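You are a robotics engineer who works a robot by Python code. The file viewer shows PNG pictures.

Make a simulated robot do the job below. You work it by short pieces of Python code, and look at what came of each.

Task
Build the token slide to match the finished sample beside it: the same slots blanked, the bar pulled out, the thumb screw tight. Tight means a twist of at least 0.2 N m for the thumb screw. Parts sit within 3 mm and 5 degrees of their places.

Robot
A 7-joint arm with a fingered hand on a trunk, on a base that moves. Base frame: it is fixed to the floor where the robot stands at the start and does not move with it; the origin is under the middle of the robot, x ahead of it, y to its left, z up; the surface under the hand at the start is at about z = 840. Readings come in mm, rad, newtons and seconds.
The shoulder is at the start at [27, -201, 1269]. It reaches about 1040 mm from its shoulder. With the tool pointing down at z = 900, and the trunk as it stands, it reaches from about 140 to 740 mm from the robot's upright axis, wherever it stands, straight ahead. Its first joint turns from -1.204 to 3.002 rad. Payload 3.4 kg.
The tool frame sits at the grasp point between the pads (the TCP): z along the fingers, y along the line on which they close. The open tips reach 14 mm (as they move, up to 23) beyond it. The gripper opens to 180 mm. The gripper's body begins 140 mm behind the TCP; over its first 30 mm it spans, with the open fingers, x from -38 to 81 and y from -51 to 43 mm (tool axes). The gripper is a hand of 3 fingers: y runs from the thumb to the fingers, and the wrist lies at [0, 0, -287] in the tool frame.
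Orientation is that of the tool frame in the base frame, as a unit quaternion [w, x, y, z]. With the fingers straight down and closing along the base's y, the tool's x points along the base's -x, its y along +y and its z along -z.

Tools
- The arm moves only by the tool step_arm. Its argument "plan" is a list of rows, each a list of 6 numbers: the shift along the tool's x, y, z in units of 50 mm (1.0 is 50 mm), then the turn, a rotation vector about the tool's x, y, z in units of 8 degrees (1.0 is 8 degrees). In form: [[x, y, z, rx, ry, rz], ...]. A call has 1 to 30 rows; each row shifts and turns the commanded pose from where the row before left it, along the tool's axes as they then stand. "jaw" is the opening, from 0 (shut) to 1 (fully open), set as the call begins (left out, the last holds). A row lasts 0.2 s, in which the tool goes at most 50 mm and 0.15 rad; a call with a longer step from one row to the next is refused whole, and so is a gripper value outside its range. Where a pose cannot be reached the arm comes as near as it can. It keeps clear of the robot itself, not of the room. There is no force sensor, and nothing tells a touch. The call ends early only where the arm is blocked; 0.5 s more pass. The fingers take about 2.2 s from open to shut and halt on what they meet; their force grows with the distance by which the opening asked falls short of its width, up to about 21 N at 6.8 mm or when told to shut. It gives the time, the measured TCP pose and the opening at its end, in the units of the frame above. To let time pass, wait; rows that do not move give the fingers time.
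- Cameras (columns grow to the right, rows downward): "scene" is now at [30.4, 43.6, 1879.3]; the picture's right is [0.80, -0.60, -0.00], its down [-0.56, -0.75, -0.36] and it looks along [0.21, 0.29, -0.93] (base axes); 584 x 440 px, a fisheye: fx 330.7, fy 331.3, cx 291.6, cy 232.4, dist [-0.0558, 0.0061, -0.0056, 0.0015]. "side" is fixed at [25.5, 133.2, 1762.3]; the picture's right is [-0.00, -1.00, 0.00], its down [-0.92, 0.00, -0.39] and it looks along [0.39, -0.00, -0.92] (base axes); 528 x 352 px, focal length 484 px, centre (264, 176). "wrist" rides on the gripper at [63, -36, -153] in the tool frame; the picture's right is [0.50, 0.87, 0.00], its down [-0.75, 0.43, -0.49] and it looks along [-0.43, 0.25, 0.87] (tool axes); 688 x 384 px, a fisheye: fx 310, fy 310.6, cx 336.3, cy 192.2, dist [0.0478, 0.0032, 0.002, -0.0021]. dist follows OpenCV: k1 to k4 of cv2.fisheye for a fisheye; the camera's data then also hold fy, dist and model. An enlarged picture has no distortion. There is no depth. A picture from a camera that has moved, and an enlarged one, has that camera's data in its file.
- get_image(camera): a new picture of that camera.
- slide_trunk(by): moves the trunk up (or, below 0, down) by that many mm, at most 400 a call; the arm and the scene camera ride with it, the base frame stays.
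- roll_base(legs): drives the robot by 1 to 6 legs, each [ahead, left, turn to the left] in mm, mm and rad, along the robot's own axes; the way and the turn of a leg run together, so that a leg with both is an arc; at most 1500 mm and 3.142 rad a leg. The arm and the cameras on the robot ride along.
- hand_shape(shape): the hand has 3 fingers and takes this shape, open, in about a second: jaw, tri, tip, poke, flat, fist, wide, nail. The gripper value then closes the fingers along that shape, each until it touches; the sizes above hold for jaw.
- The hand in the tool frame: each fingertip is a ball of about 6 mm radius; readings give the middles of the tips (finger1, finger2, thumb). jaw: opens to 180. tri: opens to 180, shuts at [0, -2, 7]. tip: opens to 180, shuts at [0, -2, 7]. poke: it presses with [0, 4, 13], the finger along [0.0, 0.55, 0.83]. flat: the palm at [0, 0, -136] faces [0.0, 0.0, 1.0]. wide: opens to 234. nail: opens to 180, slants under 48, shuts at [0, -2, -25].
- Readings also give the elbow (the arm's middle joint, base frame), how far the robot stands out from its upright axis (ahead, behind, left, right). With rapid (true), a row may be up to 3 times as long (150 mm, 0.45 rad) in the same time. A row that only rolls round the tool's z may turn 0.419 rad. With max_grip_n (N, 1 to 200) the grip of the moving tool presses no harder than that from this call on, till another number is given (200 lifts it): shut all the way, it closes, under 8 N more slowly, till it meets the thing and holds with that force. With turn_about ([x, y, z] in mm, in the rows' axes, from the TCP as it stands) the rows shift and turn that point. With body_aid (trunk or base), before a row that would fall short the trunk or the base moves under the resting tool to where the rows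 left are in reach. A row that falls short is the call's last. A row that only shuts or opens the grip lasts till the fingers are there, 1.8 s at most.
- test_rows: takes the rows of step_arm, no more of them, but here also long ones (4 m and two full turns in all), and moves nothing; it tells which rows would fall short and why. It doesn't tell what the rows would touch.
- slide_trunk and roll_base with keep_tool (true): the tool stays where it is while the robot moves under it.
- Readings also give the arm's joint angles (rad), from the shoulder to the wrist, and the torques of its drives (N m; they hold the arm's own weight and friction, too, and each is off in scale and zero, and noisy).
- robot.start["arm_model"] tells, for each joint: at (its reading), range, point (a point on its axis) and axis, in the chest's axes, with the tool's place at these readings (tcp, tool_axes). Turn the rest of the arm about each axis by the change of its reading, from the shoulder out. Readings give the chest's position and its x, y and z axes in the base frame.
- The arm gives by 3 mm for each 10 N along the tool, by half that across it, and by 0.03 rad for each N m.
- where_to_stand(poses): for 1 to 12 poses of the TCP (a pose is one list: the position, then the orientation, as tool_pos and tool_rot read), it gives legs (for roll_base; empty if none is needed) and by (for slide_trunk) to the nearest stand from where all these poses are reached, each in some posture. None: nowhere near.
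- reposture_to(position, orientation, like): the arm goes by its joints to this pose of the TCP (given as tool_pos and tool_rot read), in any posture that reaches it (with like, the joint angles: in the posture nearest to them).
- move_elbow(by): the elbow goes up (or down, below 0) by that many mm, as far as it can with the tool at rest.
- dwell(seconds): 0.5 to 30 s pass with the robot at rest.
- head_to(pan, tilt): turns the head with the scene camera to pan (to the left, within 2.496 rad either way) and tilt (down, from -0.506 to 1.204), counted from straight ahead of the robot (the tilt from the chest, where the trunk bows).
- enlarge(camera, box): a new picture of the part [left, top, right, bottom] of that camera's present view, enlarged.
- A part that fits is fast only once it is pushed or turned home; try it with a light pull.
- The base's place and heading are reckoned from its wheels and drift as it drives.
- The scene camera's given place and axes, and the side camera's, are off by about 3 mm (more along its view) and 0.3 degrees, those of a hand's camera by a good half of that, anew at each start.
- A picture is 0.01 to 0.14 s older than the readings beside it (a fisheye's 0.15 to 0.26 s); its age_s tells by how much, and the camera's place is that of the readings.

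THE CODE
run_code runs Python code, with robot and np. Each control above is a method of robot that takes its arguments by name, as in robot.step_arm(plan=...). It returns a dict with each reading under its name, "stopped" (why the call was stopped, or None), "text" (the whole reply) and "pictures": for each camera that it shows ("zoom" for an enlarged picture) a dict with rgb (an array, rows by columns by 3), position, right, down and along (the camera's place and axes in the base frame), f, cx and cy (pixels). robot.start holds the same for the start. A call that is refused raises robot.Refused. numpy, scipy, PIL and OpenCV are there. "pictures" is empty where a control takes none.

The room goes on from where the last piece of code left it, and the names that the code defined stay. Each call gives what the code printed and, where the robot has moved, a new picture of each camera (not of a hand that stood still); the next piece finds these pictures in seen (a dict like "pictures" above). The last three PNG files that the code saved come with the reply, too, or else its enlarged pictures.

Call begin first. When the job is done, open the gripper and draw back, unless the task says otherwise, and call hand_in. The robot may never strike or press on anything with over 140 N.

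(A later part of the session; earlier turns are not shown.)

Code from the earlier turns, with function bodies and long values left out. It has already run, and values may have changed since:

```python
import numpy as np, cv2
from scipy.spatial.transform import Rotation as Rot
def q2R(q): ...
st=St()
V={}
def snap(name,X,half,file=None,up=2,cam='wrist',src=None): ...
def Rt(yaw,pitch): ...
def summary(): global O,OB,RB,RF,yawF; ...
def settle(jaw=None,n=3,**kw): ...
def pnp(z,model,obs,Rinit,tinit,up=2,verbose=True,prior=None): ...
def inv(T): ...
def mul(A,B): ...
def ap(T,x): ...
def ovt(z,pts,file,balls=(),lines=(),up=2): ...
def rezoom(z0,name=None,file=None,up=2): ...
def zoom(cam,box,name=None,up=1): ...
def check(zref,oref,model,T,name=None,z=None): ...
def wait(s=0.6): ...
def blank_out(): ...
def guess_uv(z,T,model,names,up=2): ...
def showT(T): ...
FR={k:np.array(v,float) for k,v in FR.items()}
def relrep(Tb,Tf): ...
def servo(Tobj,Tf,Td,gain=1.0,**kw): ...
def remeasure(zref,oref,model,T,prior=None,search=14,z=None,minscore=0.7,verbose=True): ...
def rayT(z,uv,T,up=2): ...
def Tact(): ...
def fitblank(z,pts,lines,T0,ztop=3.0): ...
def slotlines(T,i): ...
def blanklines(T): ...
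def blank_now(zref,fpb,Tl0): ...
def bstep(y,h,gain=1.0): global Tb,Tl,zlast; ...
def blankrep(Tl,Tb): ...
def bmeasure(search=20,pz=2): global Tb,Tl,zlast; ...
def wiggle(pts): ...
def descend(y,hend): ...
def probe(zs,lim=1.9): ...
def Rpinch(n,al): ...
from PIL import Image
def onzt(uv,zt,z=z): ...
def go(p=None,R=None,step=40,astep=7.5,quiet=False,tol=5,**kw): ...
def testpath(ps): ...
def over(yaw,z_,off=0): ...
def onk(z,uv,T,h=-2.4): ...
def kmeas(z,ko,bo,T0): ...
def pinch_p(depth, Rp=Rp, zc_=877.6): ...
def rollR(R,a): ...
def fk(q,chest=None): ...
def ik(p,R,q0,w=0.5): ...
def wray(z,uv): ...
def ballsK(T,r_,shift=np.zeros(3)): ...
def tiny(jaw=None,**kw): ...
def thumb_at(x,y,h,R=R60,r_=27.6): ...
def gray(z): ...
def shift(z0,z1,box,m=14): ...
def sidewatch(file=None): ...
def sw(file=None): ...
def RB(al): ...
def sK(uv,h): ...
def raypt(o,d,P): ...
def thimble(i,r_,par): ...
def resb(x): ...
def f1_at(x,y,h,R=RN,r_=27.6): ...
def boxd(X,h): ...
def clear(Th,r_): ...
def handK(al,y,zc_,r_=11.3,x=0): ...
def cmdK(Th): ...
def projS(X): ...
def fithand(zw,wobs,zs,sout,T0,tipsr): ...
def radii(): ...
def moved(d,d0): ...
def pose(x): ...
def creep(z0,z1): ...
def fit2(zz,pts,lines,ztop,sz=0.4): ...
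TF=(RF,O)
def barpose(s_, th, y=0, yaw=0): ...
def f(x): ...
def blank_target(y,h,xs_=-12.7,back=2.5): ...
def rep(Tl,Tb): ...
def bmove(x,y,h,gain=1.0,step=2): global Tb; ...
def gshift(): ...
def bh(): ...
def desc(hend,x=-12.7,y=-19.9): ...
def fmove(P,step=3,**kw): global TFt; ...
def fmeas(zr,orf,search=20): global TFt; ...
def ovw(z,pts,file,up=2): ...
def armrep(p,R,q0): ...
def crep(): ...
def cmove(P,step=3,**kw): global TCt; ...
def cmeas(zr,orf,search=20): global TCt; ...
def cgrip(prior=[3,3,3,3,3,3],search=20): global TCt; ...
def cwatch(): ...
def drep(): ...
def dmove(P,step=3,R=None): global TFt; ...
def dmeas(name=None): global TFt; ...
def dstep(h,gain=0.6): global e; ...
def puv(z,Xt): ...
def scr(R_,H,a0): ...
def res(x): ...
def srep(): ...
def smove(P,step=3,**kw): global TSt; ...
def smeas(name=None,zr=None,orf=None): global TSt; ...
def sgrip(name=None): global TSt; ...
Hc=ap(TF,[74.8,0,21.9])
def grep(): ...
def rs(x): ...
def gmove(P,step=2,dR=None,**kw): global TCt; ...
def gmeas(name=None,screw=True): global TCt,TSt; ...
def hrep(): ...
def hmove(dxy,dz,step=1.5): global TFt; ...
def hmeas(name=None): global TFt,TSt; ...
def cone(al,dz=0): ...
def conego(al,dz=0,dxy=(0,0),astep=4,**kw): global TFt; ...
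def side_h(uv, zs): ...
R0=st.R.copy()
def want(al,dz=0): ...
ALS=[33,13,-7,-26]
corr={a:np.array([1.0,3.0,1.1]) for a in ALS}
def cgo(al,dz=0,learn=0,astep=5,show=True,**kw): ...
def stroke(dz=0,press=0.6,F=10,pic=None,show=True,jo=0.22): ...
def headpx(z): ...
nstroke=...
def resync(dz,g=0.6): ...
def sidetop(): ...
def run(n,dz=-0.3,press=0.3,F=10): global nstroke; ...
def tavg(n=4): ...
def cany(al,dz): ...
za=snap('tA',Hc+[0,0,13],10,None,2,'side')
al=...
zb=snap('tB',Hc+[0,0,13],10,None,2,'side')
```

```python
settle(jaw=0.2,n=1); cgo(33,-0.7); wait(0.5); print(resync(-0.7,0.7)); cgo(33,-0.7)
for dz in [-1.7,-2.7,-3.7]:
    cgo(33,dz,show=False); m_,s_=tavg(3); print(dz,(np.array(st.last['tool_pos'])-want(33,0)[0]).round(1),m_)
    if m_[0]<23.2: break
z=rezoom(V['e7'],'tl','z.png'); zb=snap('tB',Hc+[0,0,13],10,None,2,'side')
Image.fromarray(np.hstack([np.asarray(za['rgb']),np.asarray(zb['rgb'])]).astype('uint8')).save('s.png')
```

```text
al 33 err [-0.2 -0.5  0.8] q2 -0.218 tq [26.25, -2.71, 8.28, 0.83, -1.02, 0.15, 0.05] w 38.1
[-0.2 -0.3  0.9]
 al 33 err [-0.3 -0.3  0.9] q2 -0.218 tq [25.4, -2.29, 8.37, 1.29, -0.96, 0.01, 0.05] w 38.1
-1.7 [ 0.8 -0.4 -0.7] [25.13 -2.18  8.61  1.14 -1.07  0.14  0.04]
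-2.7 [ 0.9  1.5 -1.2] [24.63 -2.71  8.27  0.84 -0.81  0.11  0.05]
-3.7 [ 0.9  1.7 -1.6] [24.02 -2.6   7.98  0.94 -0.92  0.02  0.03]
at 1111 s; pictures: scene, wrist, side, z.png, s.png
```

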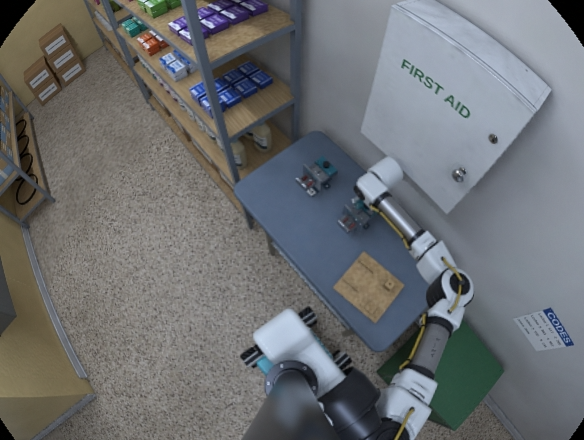

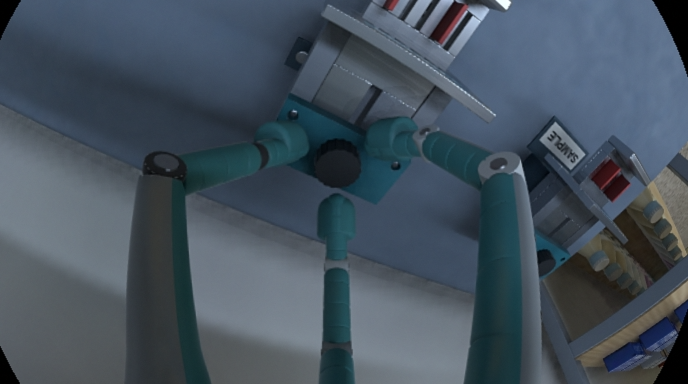

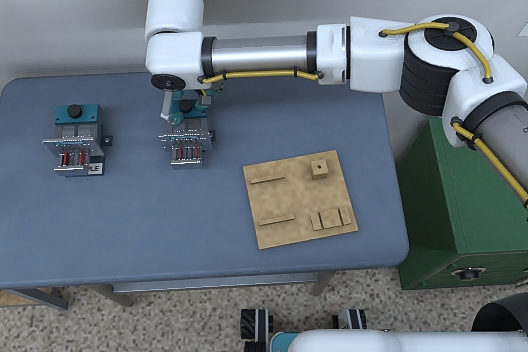

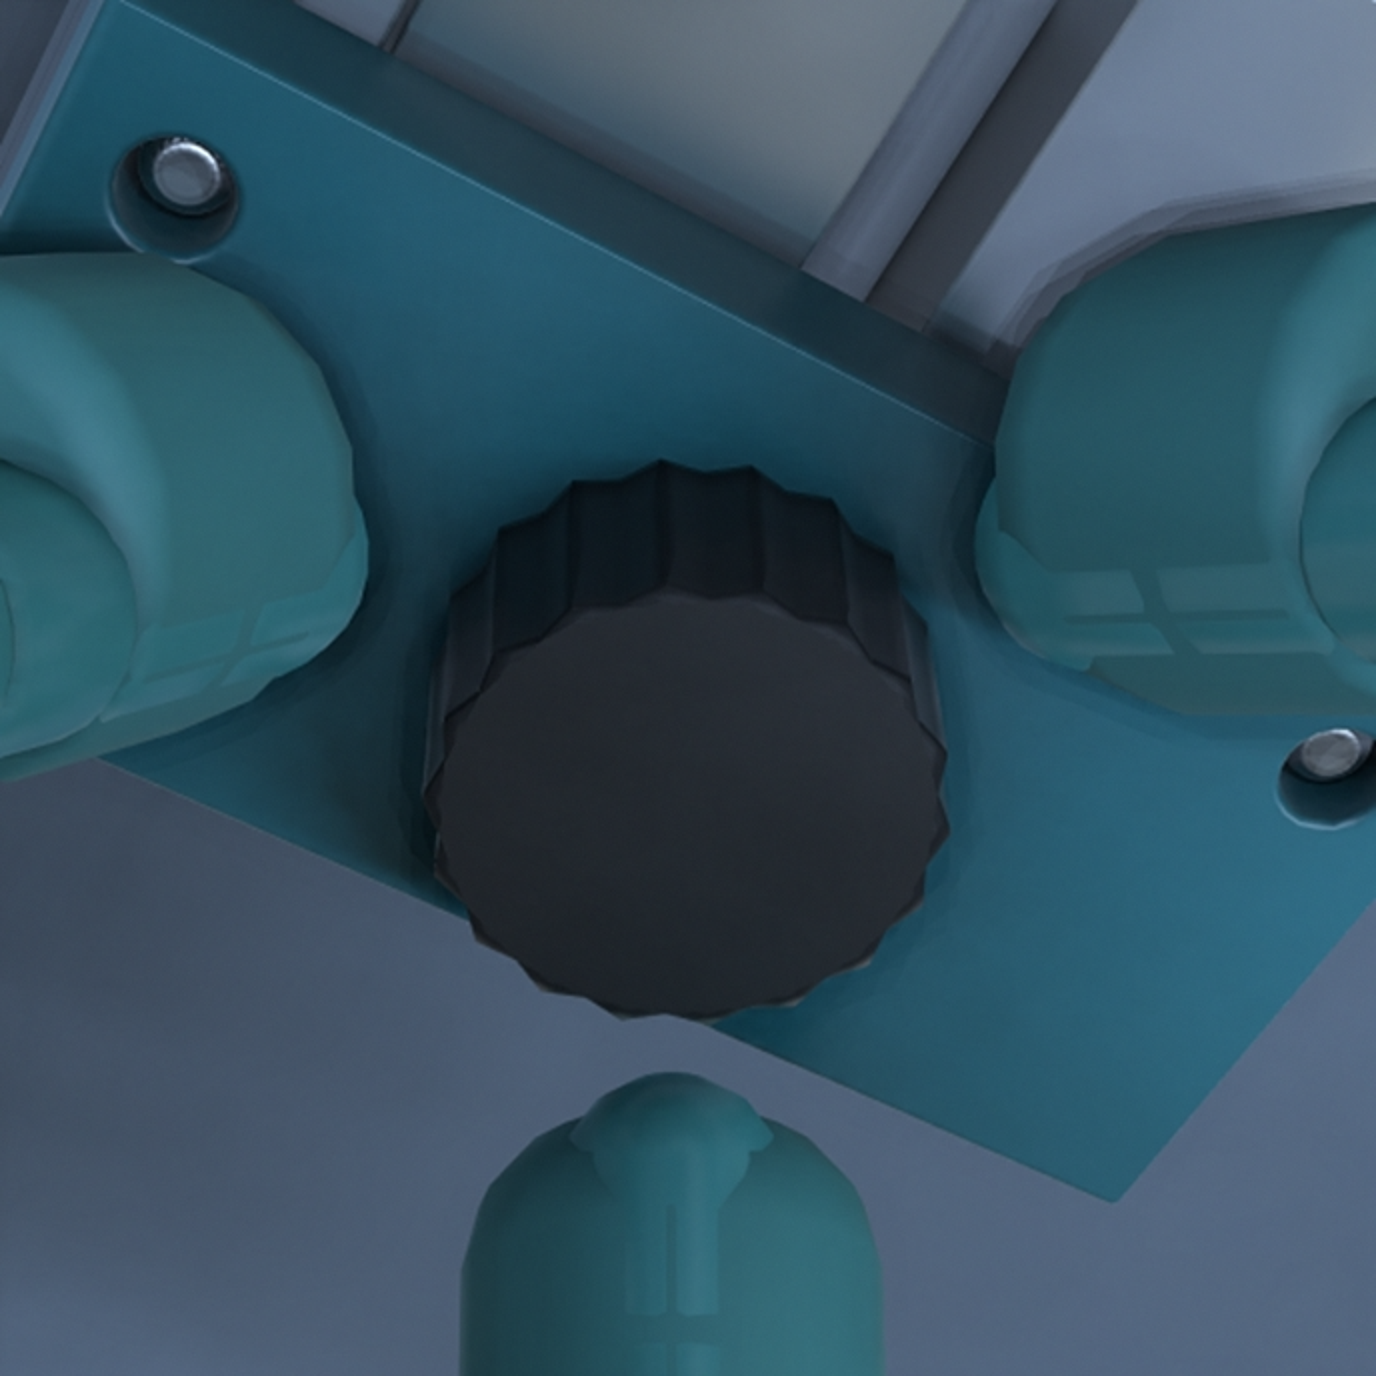

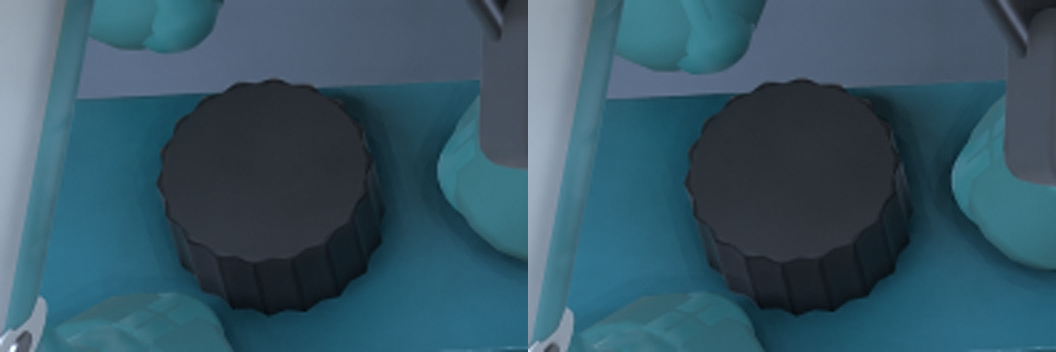

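```python
DZ=-4.5; cgo(33,DZ); print('open',tavg(4))
settle(jaw=0.0,max_grip_n=18,n=1); print('shut',tavg(4),st.last['gripper_width']); rezoom(V['e7'],'tw0')
for al in [29,25,21,17,13,9,5]:
    r=cany(al,DZ); t0_=r['joint torques'][6]; m_,s_=tavg(3); print(al,t0_,m_,st.last['gripper_width'],(np.array(st.last['tool_pos'])-want(al,0)[0]).round(1)); rezoom(V['e7'],'tw%d'%al)
    if m_[6]>0.55 or st.last['gripper_width']<14: break
Image.fromarray(np.hstack([np.asarray(V['tw0']['rgb']),np.asarray(V['tw%d'%al]['rgb'])]).astype('uint8')).save('z.png')
```

```text
al 33 err [0.9 1.3 2.5] q2 -0.22 tq [23.14, -2.46, 6.9, 0.87, -0.87, 0.3, -0.04] w 38.3
open (array([23.1 , -2.55,  6.95,  0.46, -0.56,  0.18,  0.06]), np.float64(0.047))
shut (array([24.15, -4.08,  8.77,  1.88, -0.61,  0.84,  0.06]), np.float64(0.012)) 24.0
29 0.04 [24.26 -5.85  9.44  2.21 -0.53  1.14  0.06] 24.2 [ 1.7 -0.7 -4.2]
25 0.14 [24.56 -5.67  9.26  1.81 -0.68  1.1   0.21] 23.6 [ 1.3 -0.8 -4.1]
21 0.22 [25.9  -4.22  9.35  1.49 -1.39  1.03  0.22] 23.4 [ 0.7 -1.6 -3.8]
17 0.42 [25.1  -4.46  8.98  0.98 -1.22  1.24  0.42] 22.9 [ 0.2 -2.  -5. ]
13 0.35 [25.37 -4.15  8.7   1.08 -1.49  1.03  0.35] 23.9 [-1.5  0.1 -5.1]
9 0.3 [25.01 -4.79  9.37  1.33 -1.59  1.26  0.38] 23.9 [-0.9  0.1 -4.1]
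5 0.47 [26.97 -3.75  9.3   0.85 -1.97  0.76  0.36] 23.9 [-0.8 -0.1 -3.9]
at 1136 s; pictures: scene, wrist, side, z.png
```

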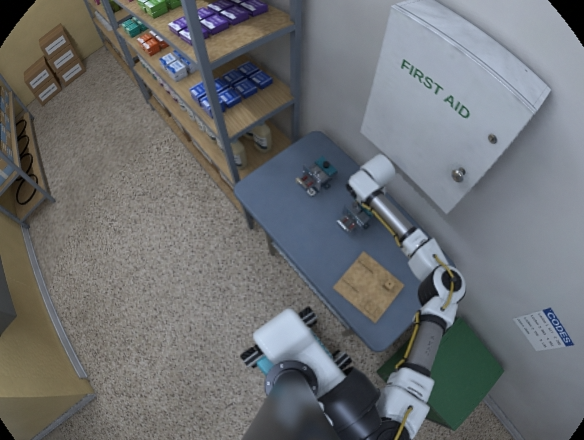

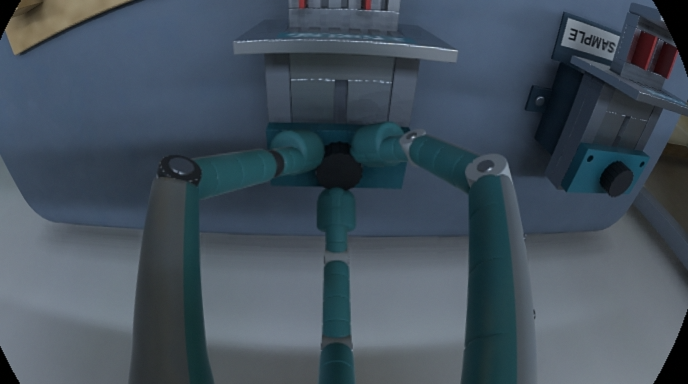

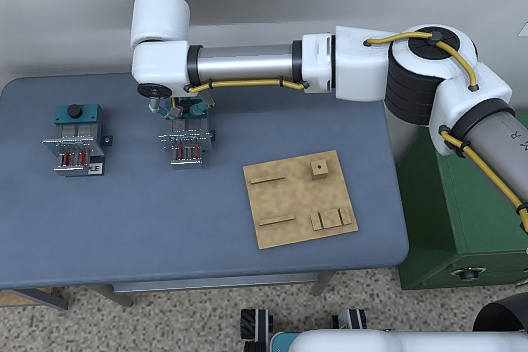

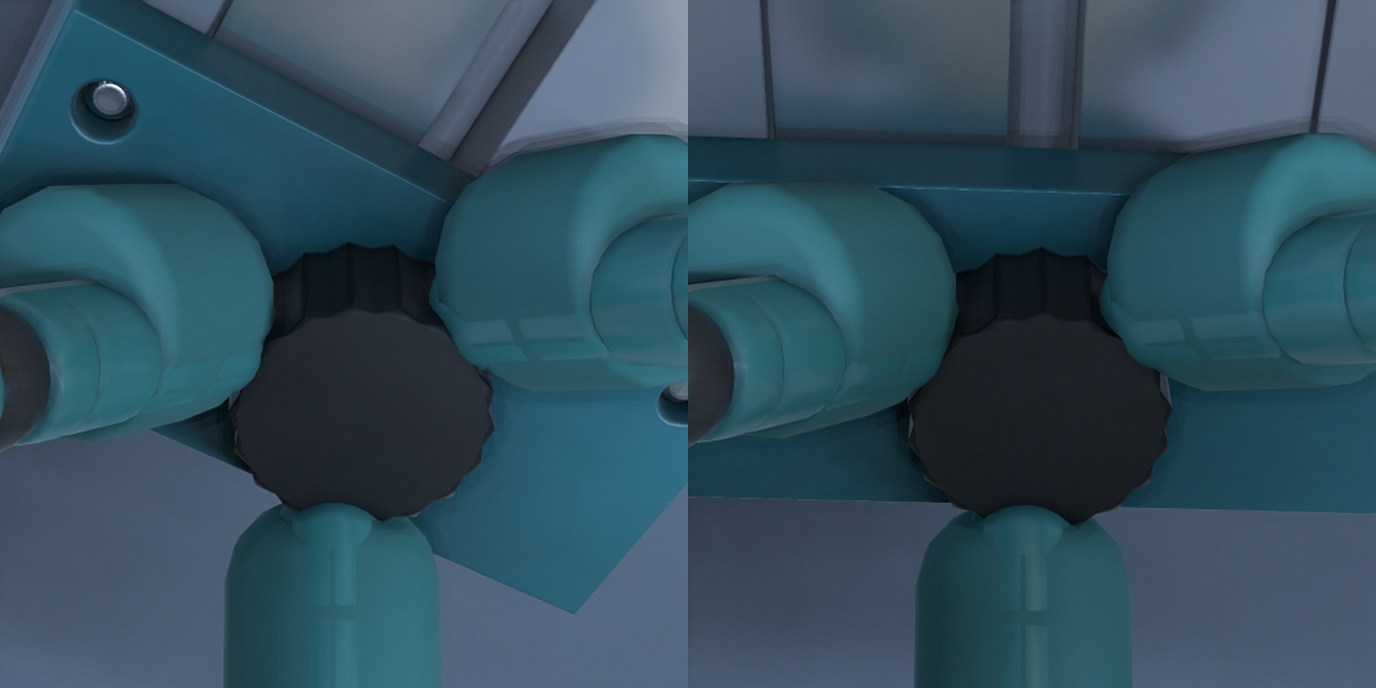

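```python
ims=[np.clip(np.asarray(V[k]['rgb']).astype(float)[215:545,200:520]*1.9,0,255).astype('uint8') for k in ['tw0','tw29','tw25','tw21','tw17','tw13','tw9','tw5']]
Image.fromarray(np.vstack([np.hstack(ims[:4]),np.hstack(ims[4:])])).save('z.png')
```

```text
at 1136 s; pictures: z.png
```

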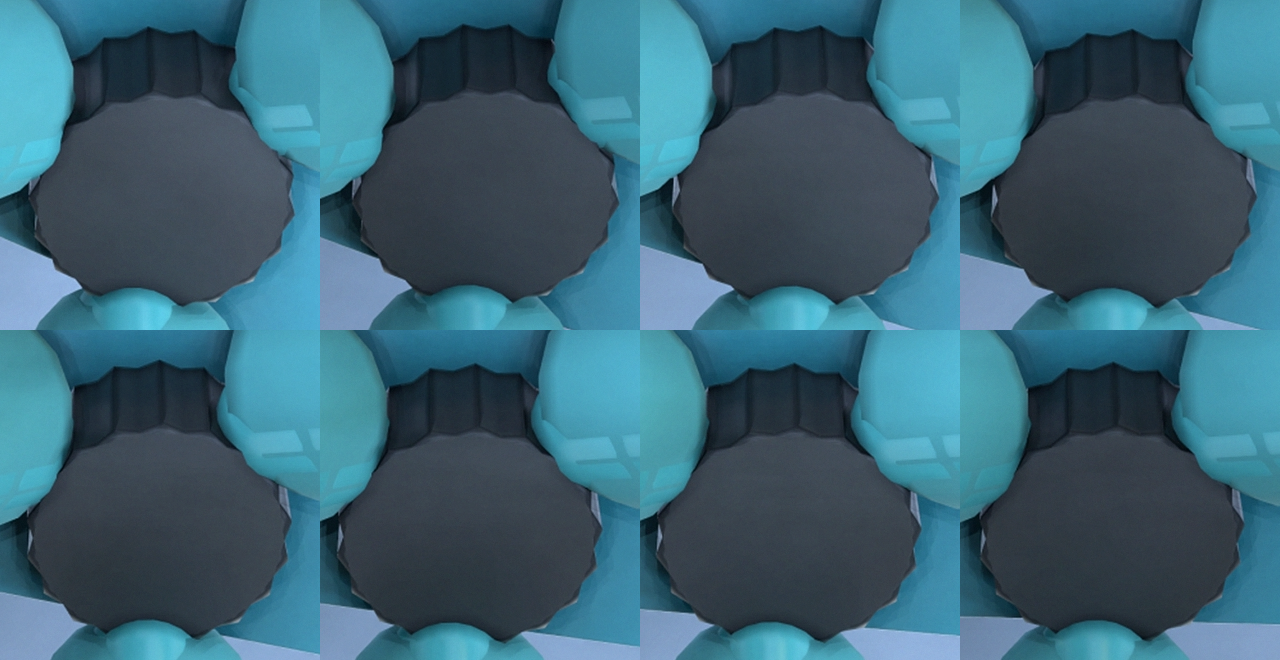

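```python
names=['tw5']
for al in [1,-3,-7,-11,-15,-19,-23]:
    r=cany(al,DZ+0.5); t0_=r['joint torques'][6]; m_,s_=tavg(3); print(al,t0_,m_,st.last['gripper_width'],(np.array(st.last['tool_pos'])-want(al,0)[0]).round(1)); rezoom(V['e7'],'tw%d'%al); names.append('tw%d'%al)
    if m_[6]>0.52 or st.last['gripper_width']<16: break
ims=[np.clip(np.asarray(V[k]['rgb']).astype(float)[215:545,200:520]*1.9,0,255).astype('uint8') for k in names]
while len(ims)<8: ims.append(ims[-1]*0)
Image.fromarray(np.vstack([np.hstack(ims[:4]),np.hstack(ims[4:])])).save('z.png')
```

```text
1 0.45 [26.92 -3.55  9.33  0.42 -2.05  0.63  0.45] 23.4 [-0.7 -0.1 -3.8]
-3 0.44 [26.79 -3.37  9.28 -0.23 -1.99  0.35  0.43] 23.4 [-0.2  0.  -3.7]
-7 0.33 [27.42 -2.12  9.1  -0.03 -2.35  0.17  0.47] 23.4 [ 0.7  0.  -4.7]
-11 0.58 [27.42 -3.12  8.69  0.44 -2.12  0.08  0.37] 23.3 [ 0.6  0.3 -4.6]
-15 0.39 [27.24 -2.24  8.56 -0.21 -2.33 -0.14  0.31] 24.1 [-0.3  0.  -3.8]
-19 0.36 [26.78 -2.44  8.4   0.16 -2.24  0.11  0.46] 23.9 [-0.1  0.  -3.8]
-23 0.44 [27.1  -2.28  7.97  0.   -2.42 -0.16  0.37] 23.8 [ 0.3 -0.2 -3.7]
at 1149 s; pictures: scene, wrist, side, z.png
```

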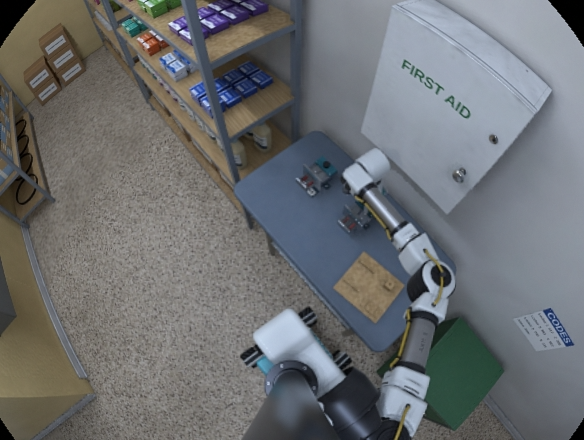

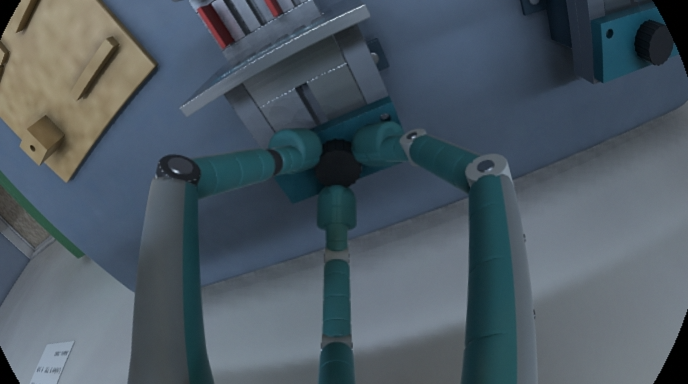

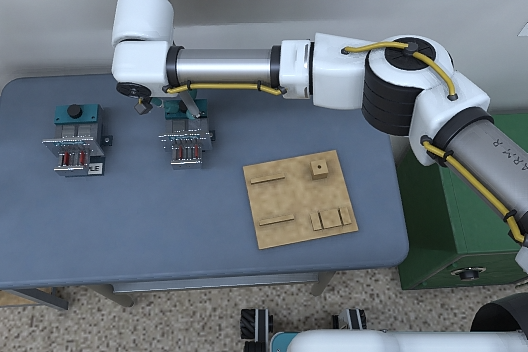

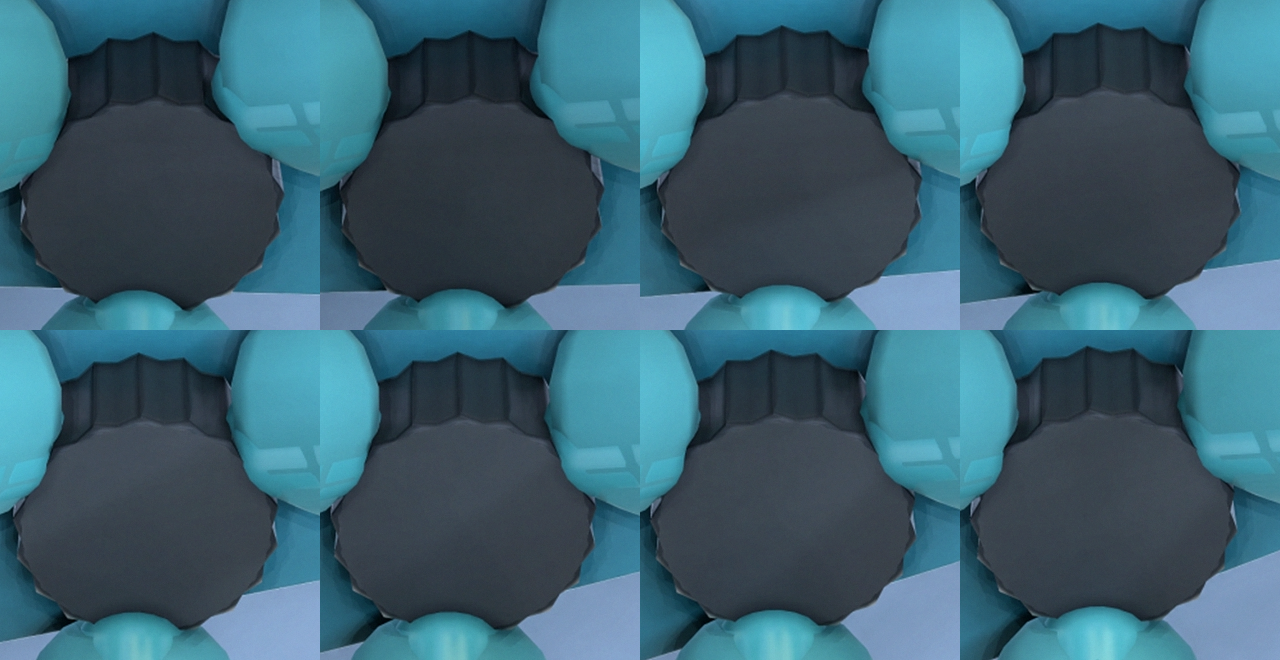

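```python
settle(jaw=0.26,max_grip_n=200,n=1); wait(0.5)
go(st.p+[0,0,12],step=4,tol=8); print('free',tavg(4))
go(want(0)[0]+[-12,0,45],Rt(-30,10),step=8,tol=8,jaw=0.7)
go([440,285,1000],Rt(-30,6),step=15,tol=8); wait(0.7)
bias=np.array(st.last['tool_pos'])-st.p; print(bias)
z=snap('fin1',ap(TF,[25,0,15]),95,'z.png',2)
```

```text
t 1152.1 cmd [531.62 292.27 947.83] meas-cmd [ 0.68 -2.77 -1.13] rot err deg [-0.21 -0.32  0.05] w 45.8 stop None
free (array([24.13, -3.55,  7.74,  0.88, -1.11, -0.02,  0.03]), np.float64(0.045))
t 1154.8 cmd [519.19 288.68 983.23] meas-cmd [ 0.01 -2.58 -1.73] rot err deg [ 0.13 -0.28 -0.18] w 127.7 stop None
t 1156.5 cmd [ 440.  285. 1000.] meas-cmd [ 0.7 -1.6 -0.7] rot err deg [ 0.03 -0.22  0.12] w 128.0 stop None
[ 0.5 -1.9 -0.7]
at 1157 s; pictures: scene, wrist, side, z.png
```

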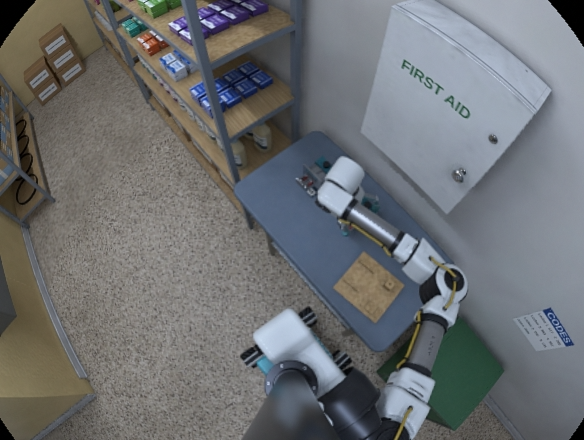

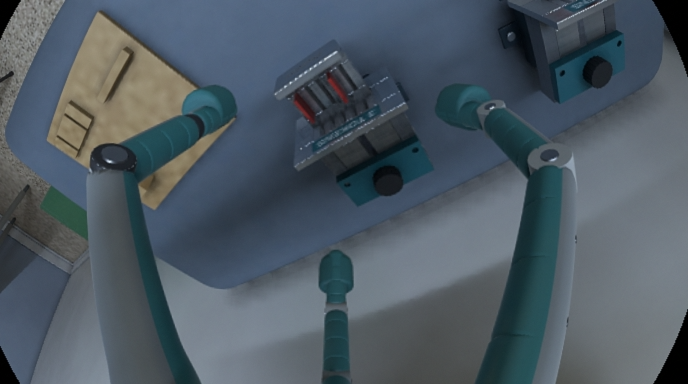

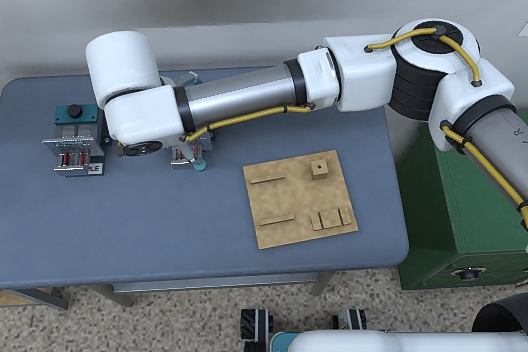

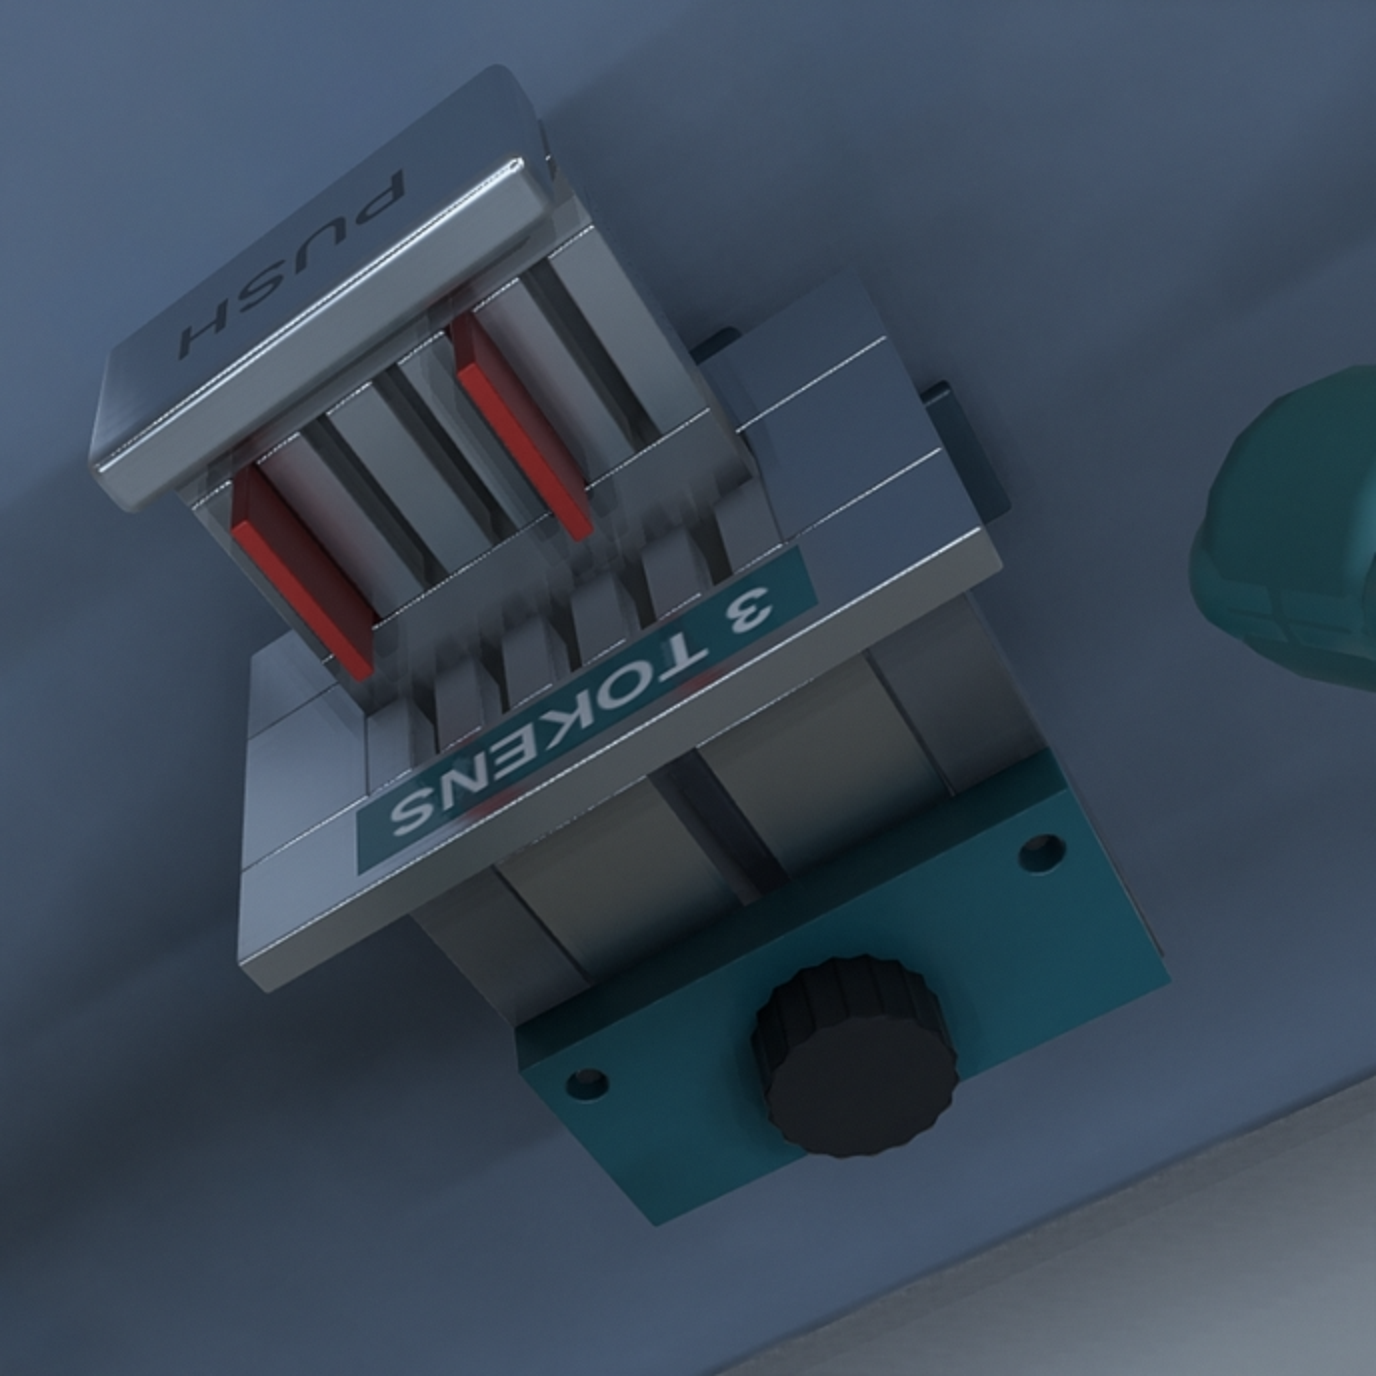

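```python
Rcone=R0.copy(); R0=np.diag([-1.,1,-1]); print(Rt(-30,6).round(2), st.R.round(2))
z=V['fin1']; Ta=Tact()
oF={'ptfR':(239,964),'ptbR':(268,992),'ptfL':(982,527),'ptbL':(1002,565),'shR':(242,870),'shL':(940,450),'slL':(885,338),'slR':(248,737)}
TFt=pnp(z,FR,oF,*mul(inv(Ta),TF),prior=[5,5,5,.3,.3,1])
print('bar',{k:onk(z,v,TFt,12).round(1).tolist() for k,v in {'s4R':(593,226),'s3R':(710,409),'s4L':(192,508),'s3L':(323,662)}.items()})
for n_,pp in [('blank2',[(456,372),(472,364),(593,532),(577,542)]),('blank5',[(232,531),(246,521),(374,673),(359,682)])]: print(n_,[onk(z,v,TFt,24.5).round(1).tolist() for v in pp])
print('cover',{k:onk(z,v,TFt,21.9).round(1).tolist() for k,v in {'fR':(519,1072),'fL':(1069,790),'bL':(1171,981),'bR':(657,1226),'hR':(587,1084),'hL':(1041,853)}.items()},'screw',onk(z,(862,1087),TFt,35.2).round(1))
go([440,150,1030],Rt(-30,6),step=20,tol=8); wait(0.6)
z1=snap('mineS',ap(TF,[22,0,15]),33,'s.png',2,'side'); z2=snap('samS4',ap((RF,np.array([444.9,507.2,894.2])),[22,0,15]),33,'s2.png',2,'side')
```

```text
[[-0.86  0.5   0.1 ]
 [ 0.5   0.87  0.  ]
 [-0.09  0.05 -0.99]] [[-0.47  0.85  0.25]
 [ 0.86  0.5  -0.06]
 [-0.18  0.18 -0.97]]
pnp rms 1.94 worst ptbL 5.4 delta [ 1.22  0.25 -0.7   0.05  0.02  0.44]
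bar {'s4R': [-34.9, 26.9, 12.0], 's3R': [-9.9, 27.4, 12.0], 's4L': [-34.3, -28.6, 12.0], 's3L': [-9.2, -28.3, 12.0]}
blank2 [[-34.9, 8.3, 24.5], [-34.6, 10.2, 24.5], [-10.9, 10.7, 24.5], [-10.9, 8.6, 24.5]]
blank5 [[-34.2, -22.3, 24.5], [-34.2, -20.3, 24.5], [-10.5, -19.9, 24.5], [-10.5, -22.1, 24.5]]
cover {'fR': [55.1, -41.7, 21.9], 'fL': [56.5, 42.1, 21.9], 'bL': [95.7, 41.7, 21.9], 'bR': [94.8, -41.9, 21.9], 'hR': [62.9, -35.1, 21.9], 'hL': [63.8, 35.1, 21.9]} screw [74.9  0.3 35.2]
t 1159.2 cmd [ 440.  150. 1030.] meas-cmd [-0.1 -2.5 -1.9] rot err deg [ 0.02 -0.17 -0.19] w 128.0 stop None
at 1160 s; pictures: scene, wrist, side, s.png, s2.png
```

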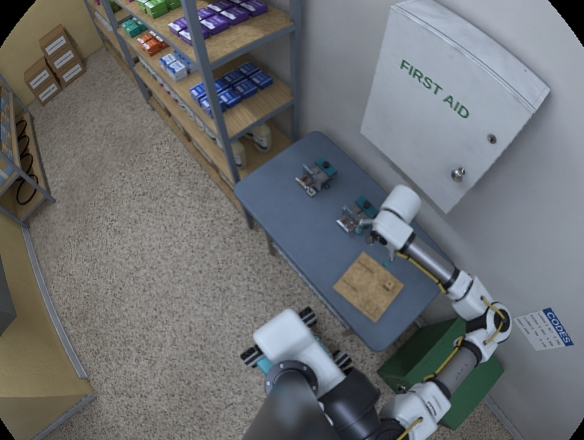

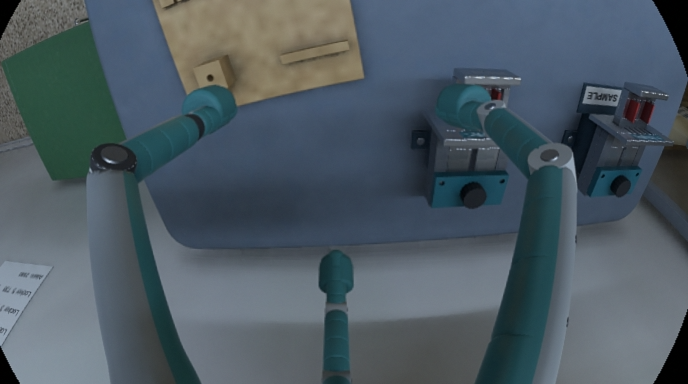

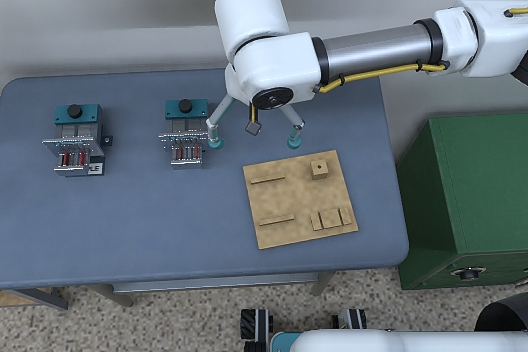

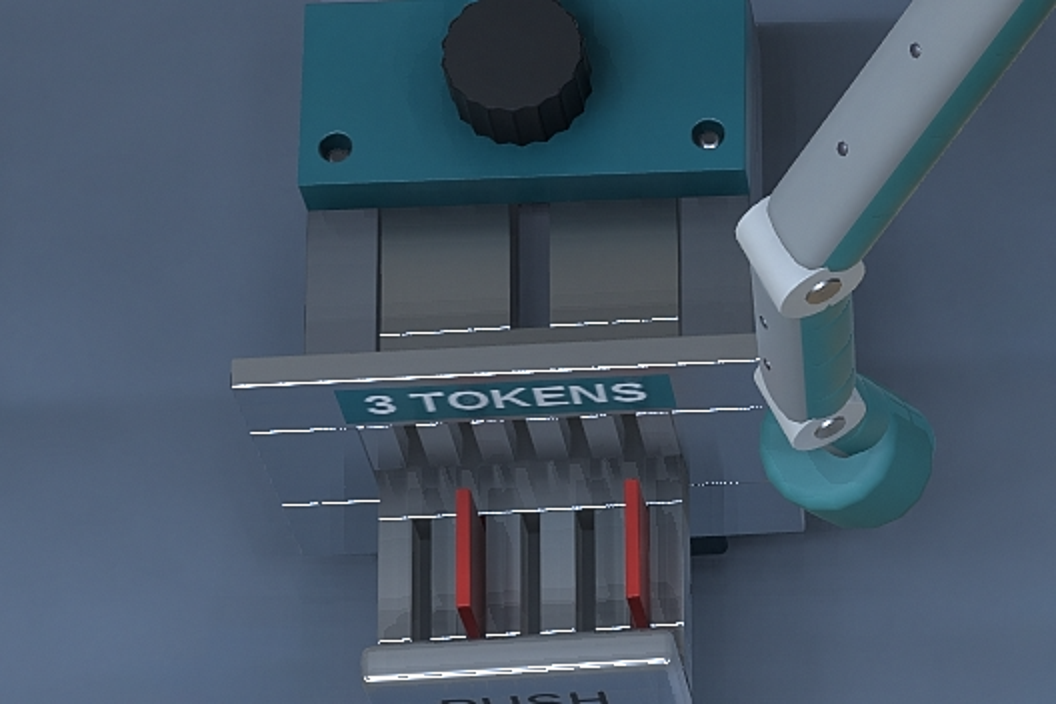

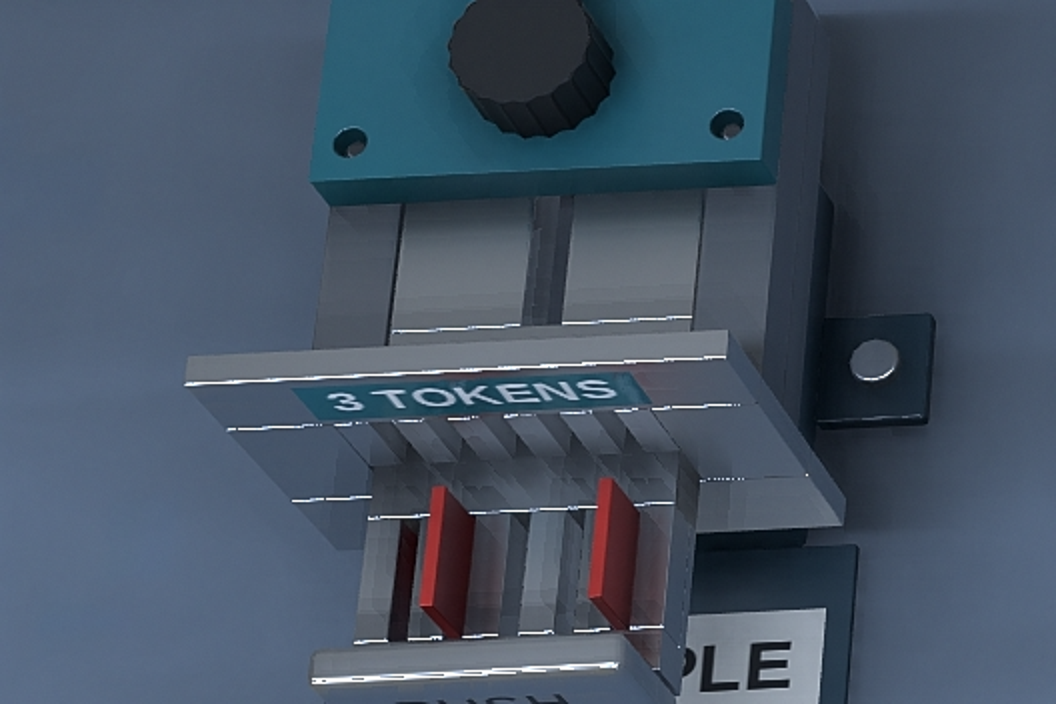

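```python
go([390,20,1060],Rt(-30,4),step=20,tol=8,jaw=1.0); wait(1.0)
z1=snap('mineS',ap(TF,[20,0,15]),42,'s.png',2,'side'); z2=snap('samS4',ap((RF,np.array([444.9,507.2,894.2])),[20,0,15]),42,'s2.png',2,'side')
print(st.last['text'])
```

```text
t 1162.1 cmd [ 390.   20. 1060.] meas-cmd [ 0.  -2.8 -2. ] rot err deg [ 0.21 -0.09 -0.04] w 180.1 stop None
t: 1163.1
tool_pos: [389.9, 17.0, 1058.1]
tool_rot: [0.034, 0.26, 0.965, 0.01]
gripper_width: 180.1
shape: jaw
fingertips: [[83.7, 47.1, 8.0], [-84.2, 48.4, 7.0], [0.2, -96.6, 7.8]]
joint angles: [1.395, 0.466, -1.492, 2.344, 1.381, -1.702, 0.813]
joint torques: [22.28, 0.64, 8.45, 0.95, -0.97, -0.08, 0.07]
elbow: [375.6, -345.1, 1304.8]
trunk travel left (down, up): [-475.0, 67.0]
robot x, y, heading: [1.0, -4.2, 0.0]
stands out: [494.0, 256.0, 239.0, 416.0]
chest position: [5.2, -4.1, 1367.4]
chest axes: [[1.0, 0.0, -0.0052], [0.0, 1.0, 0.0028], [0.0052, -0.0028, 1.0]]
head pan, tilt: [0.932, 1.201]
at 1163 s; pictures: scene, wrist, side, s.png, s2.png
```

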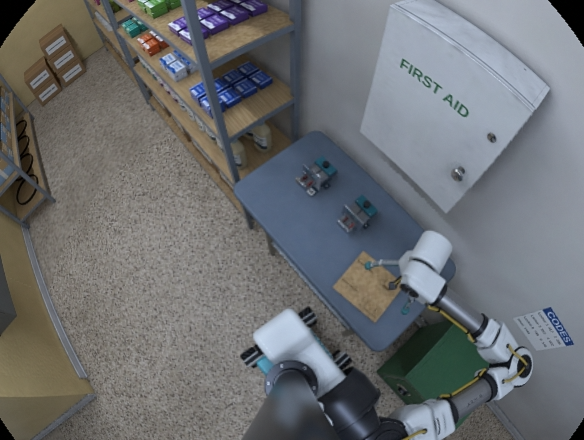

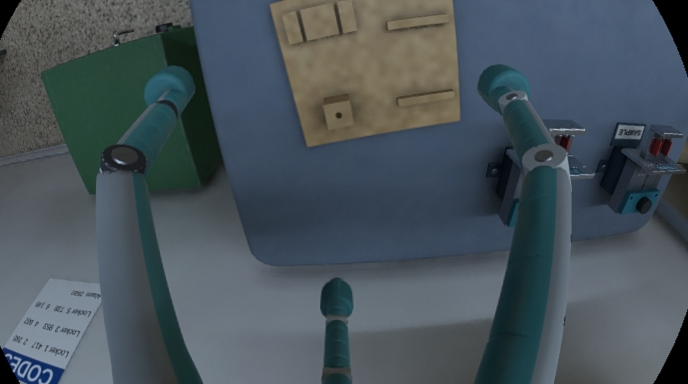

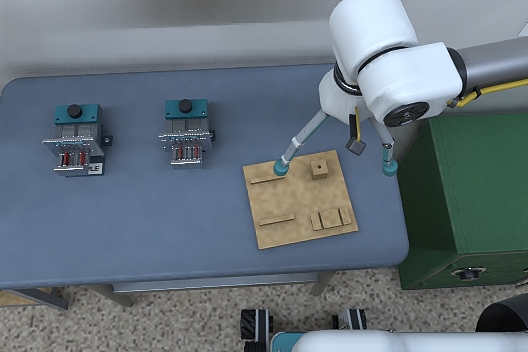

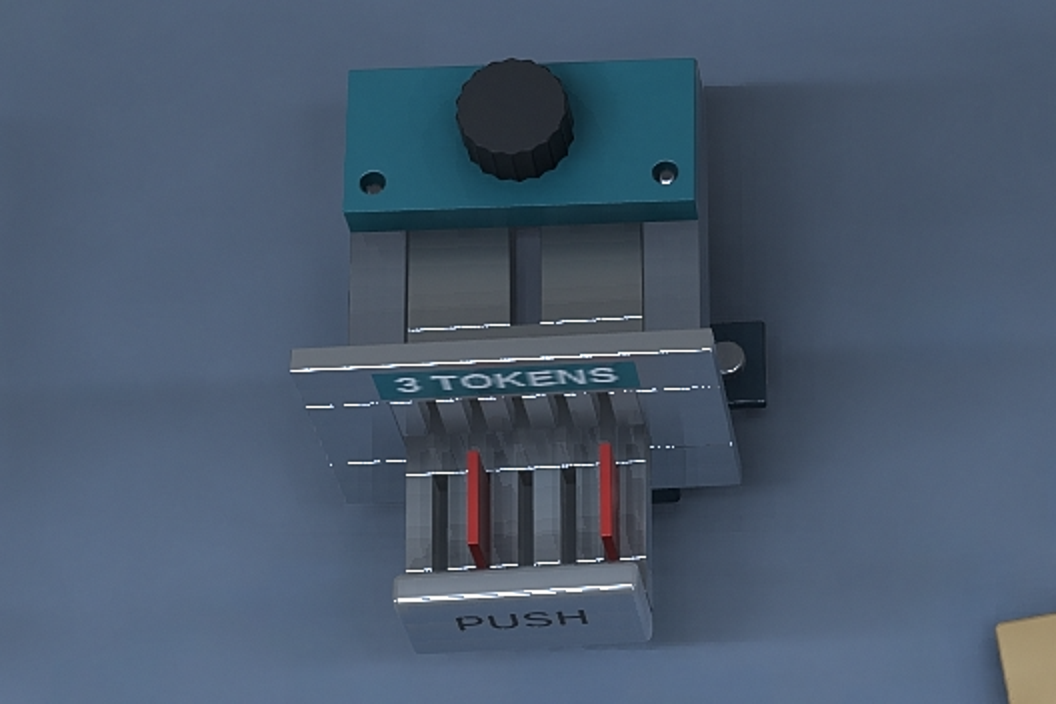

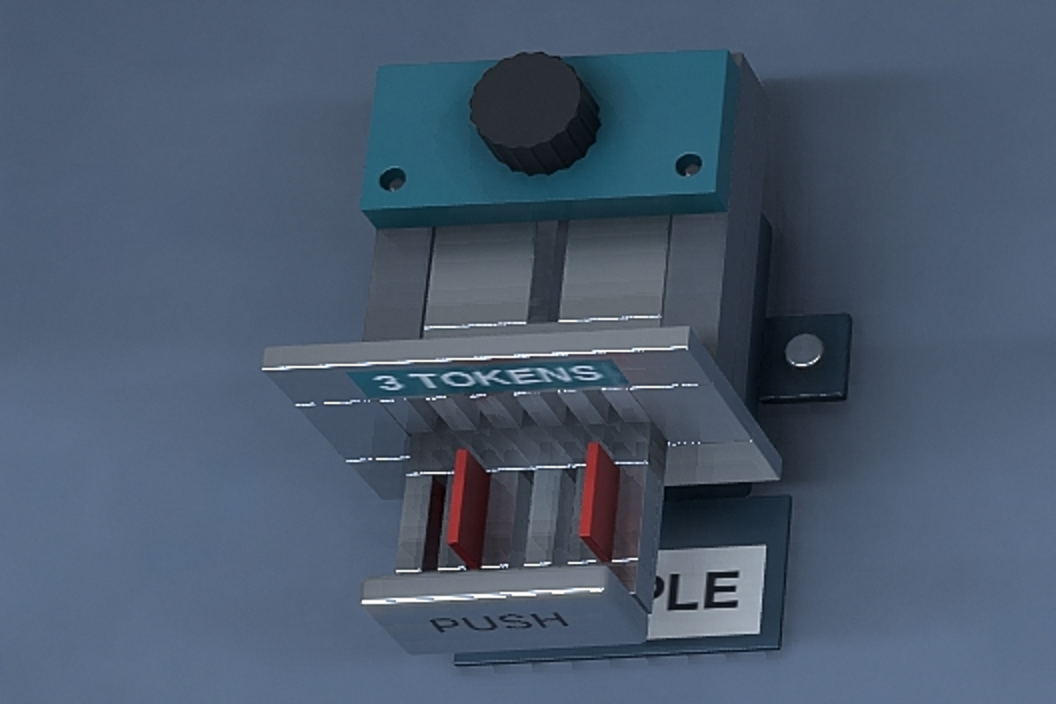

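Request:
hand_in()

```text
Handed in.
```

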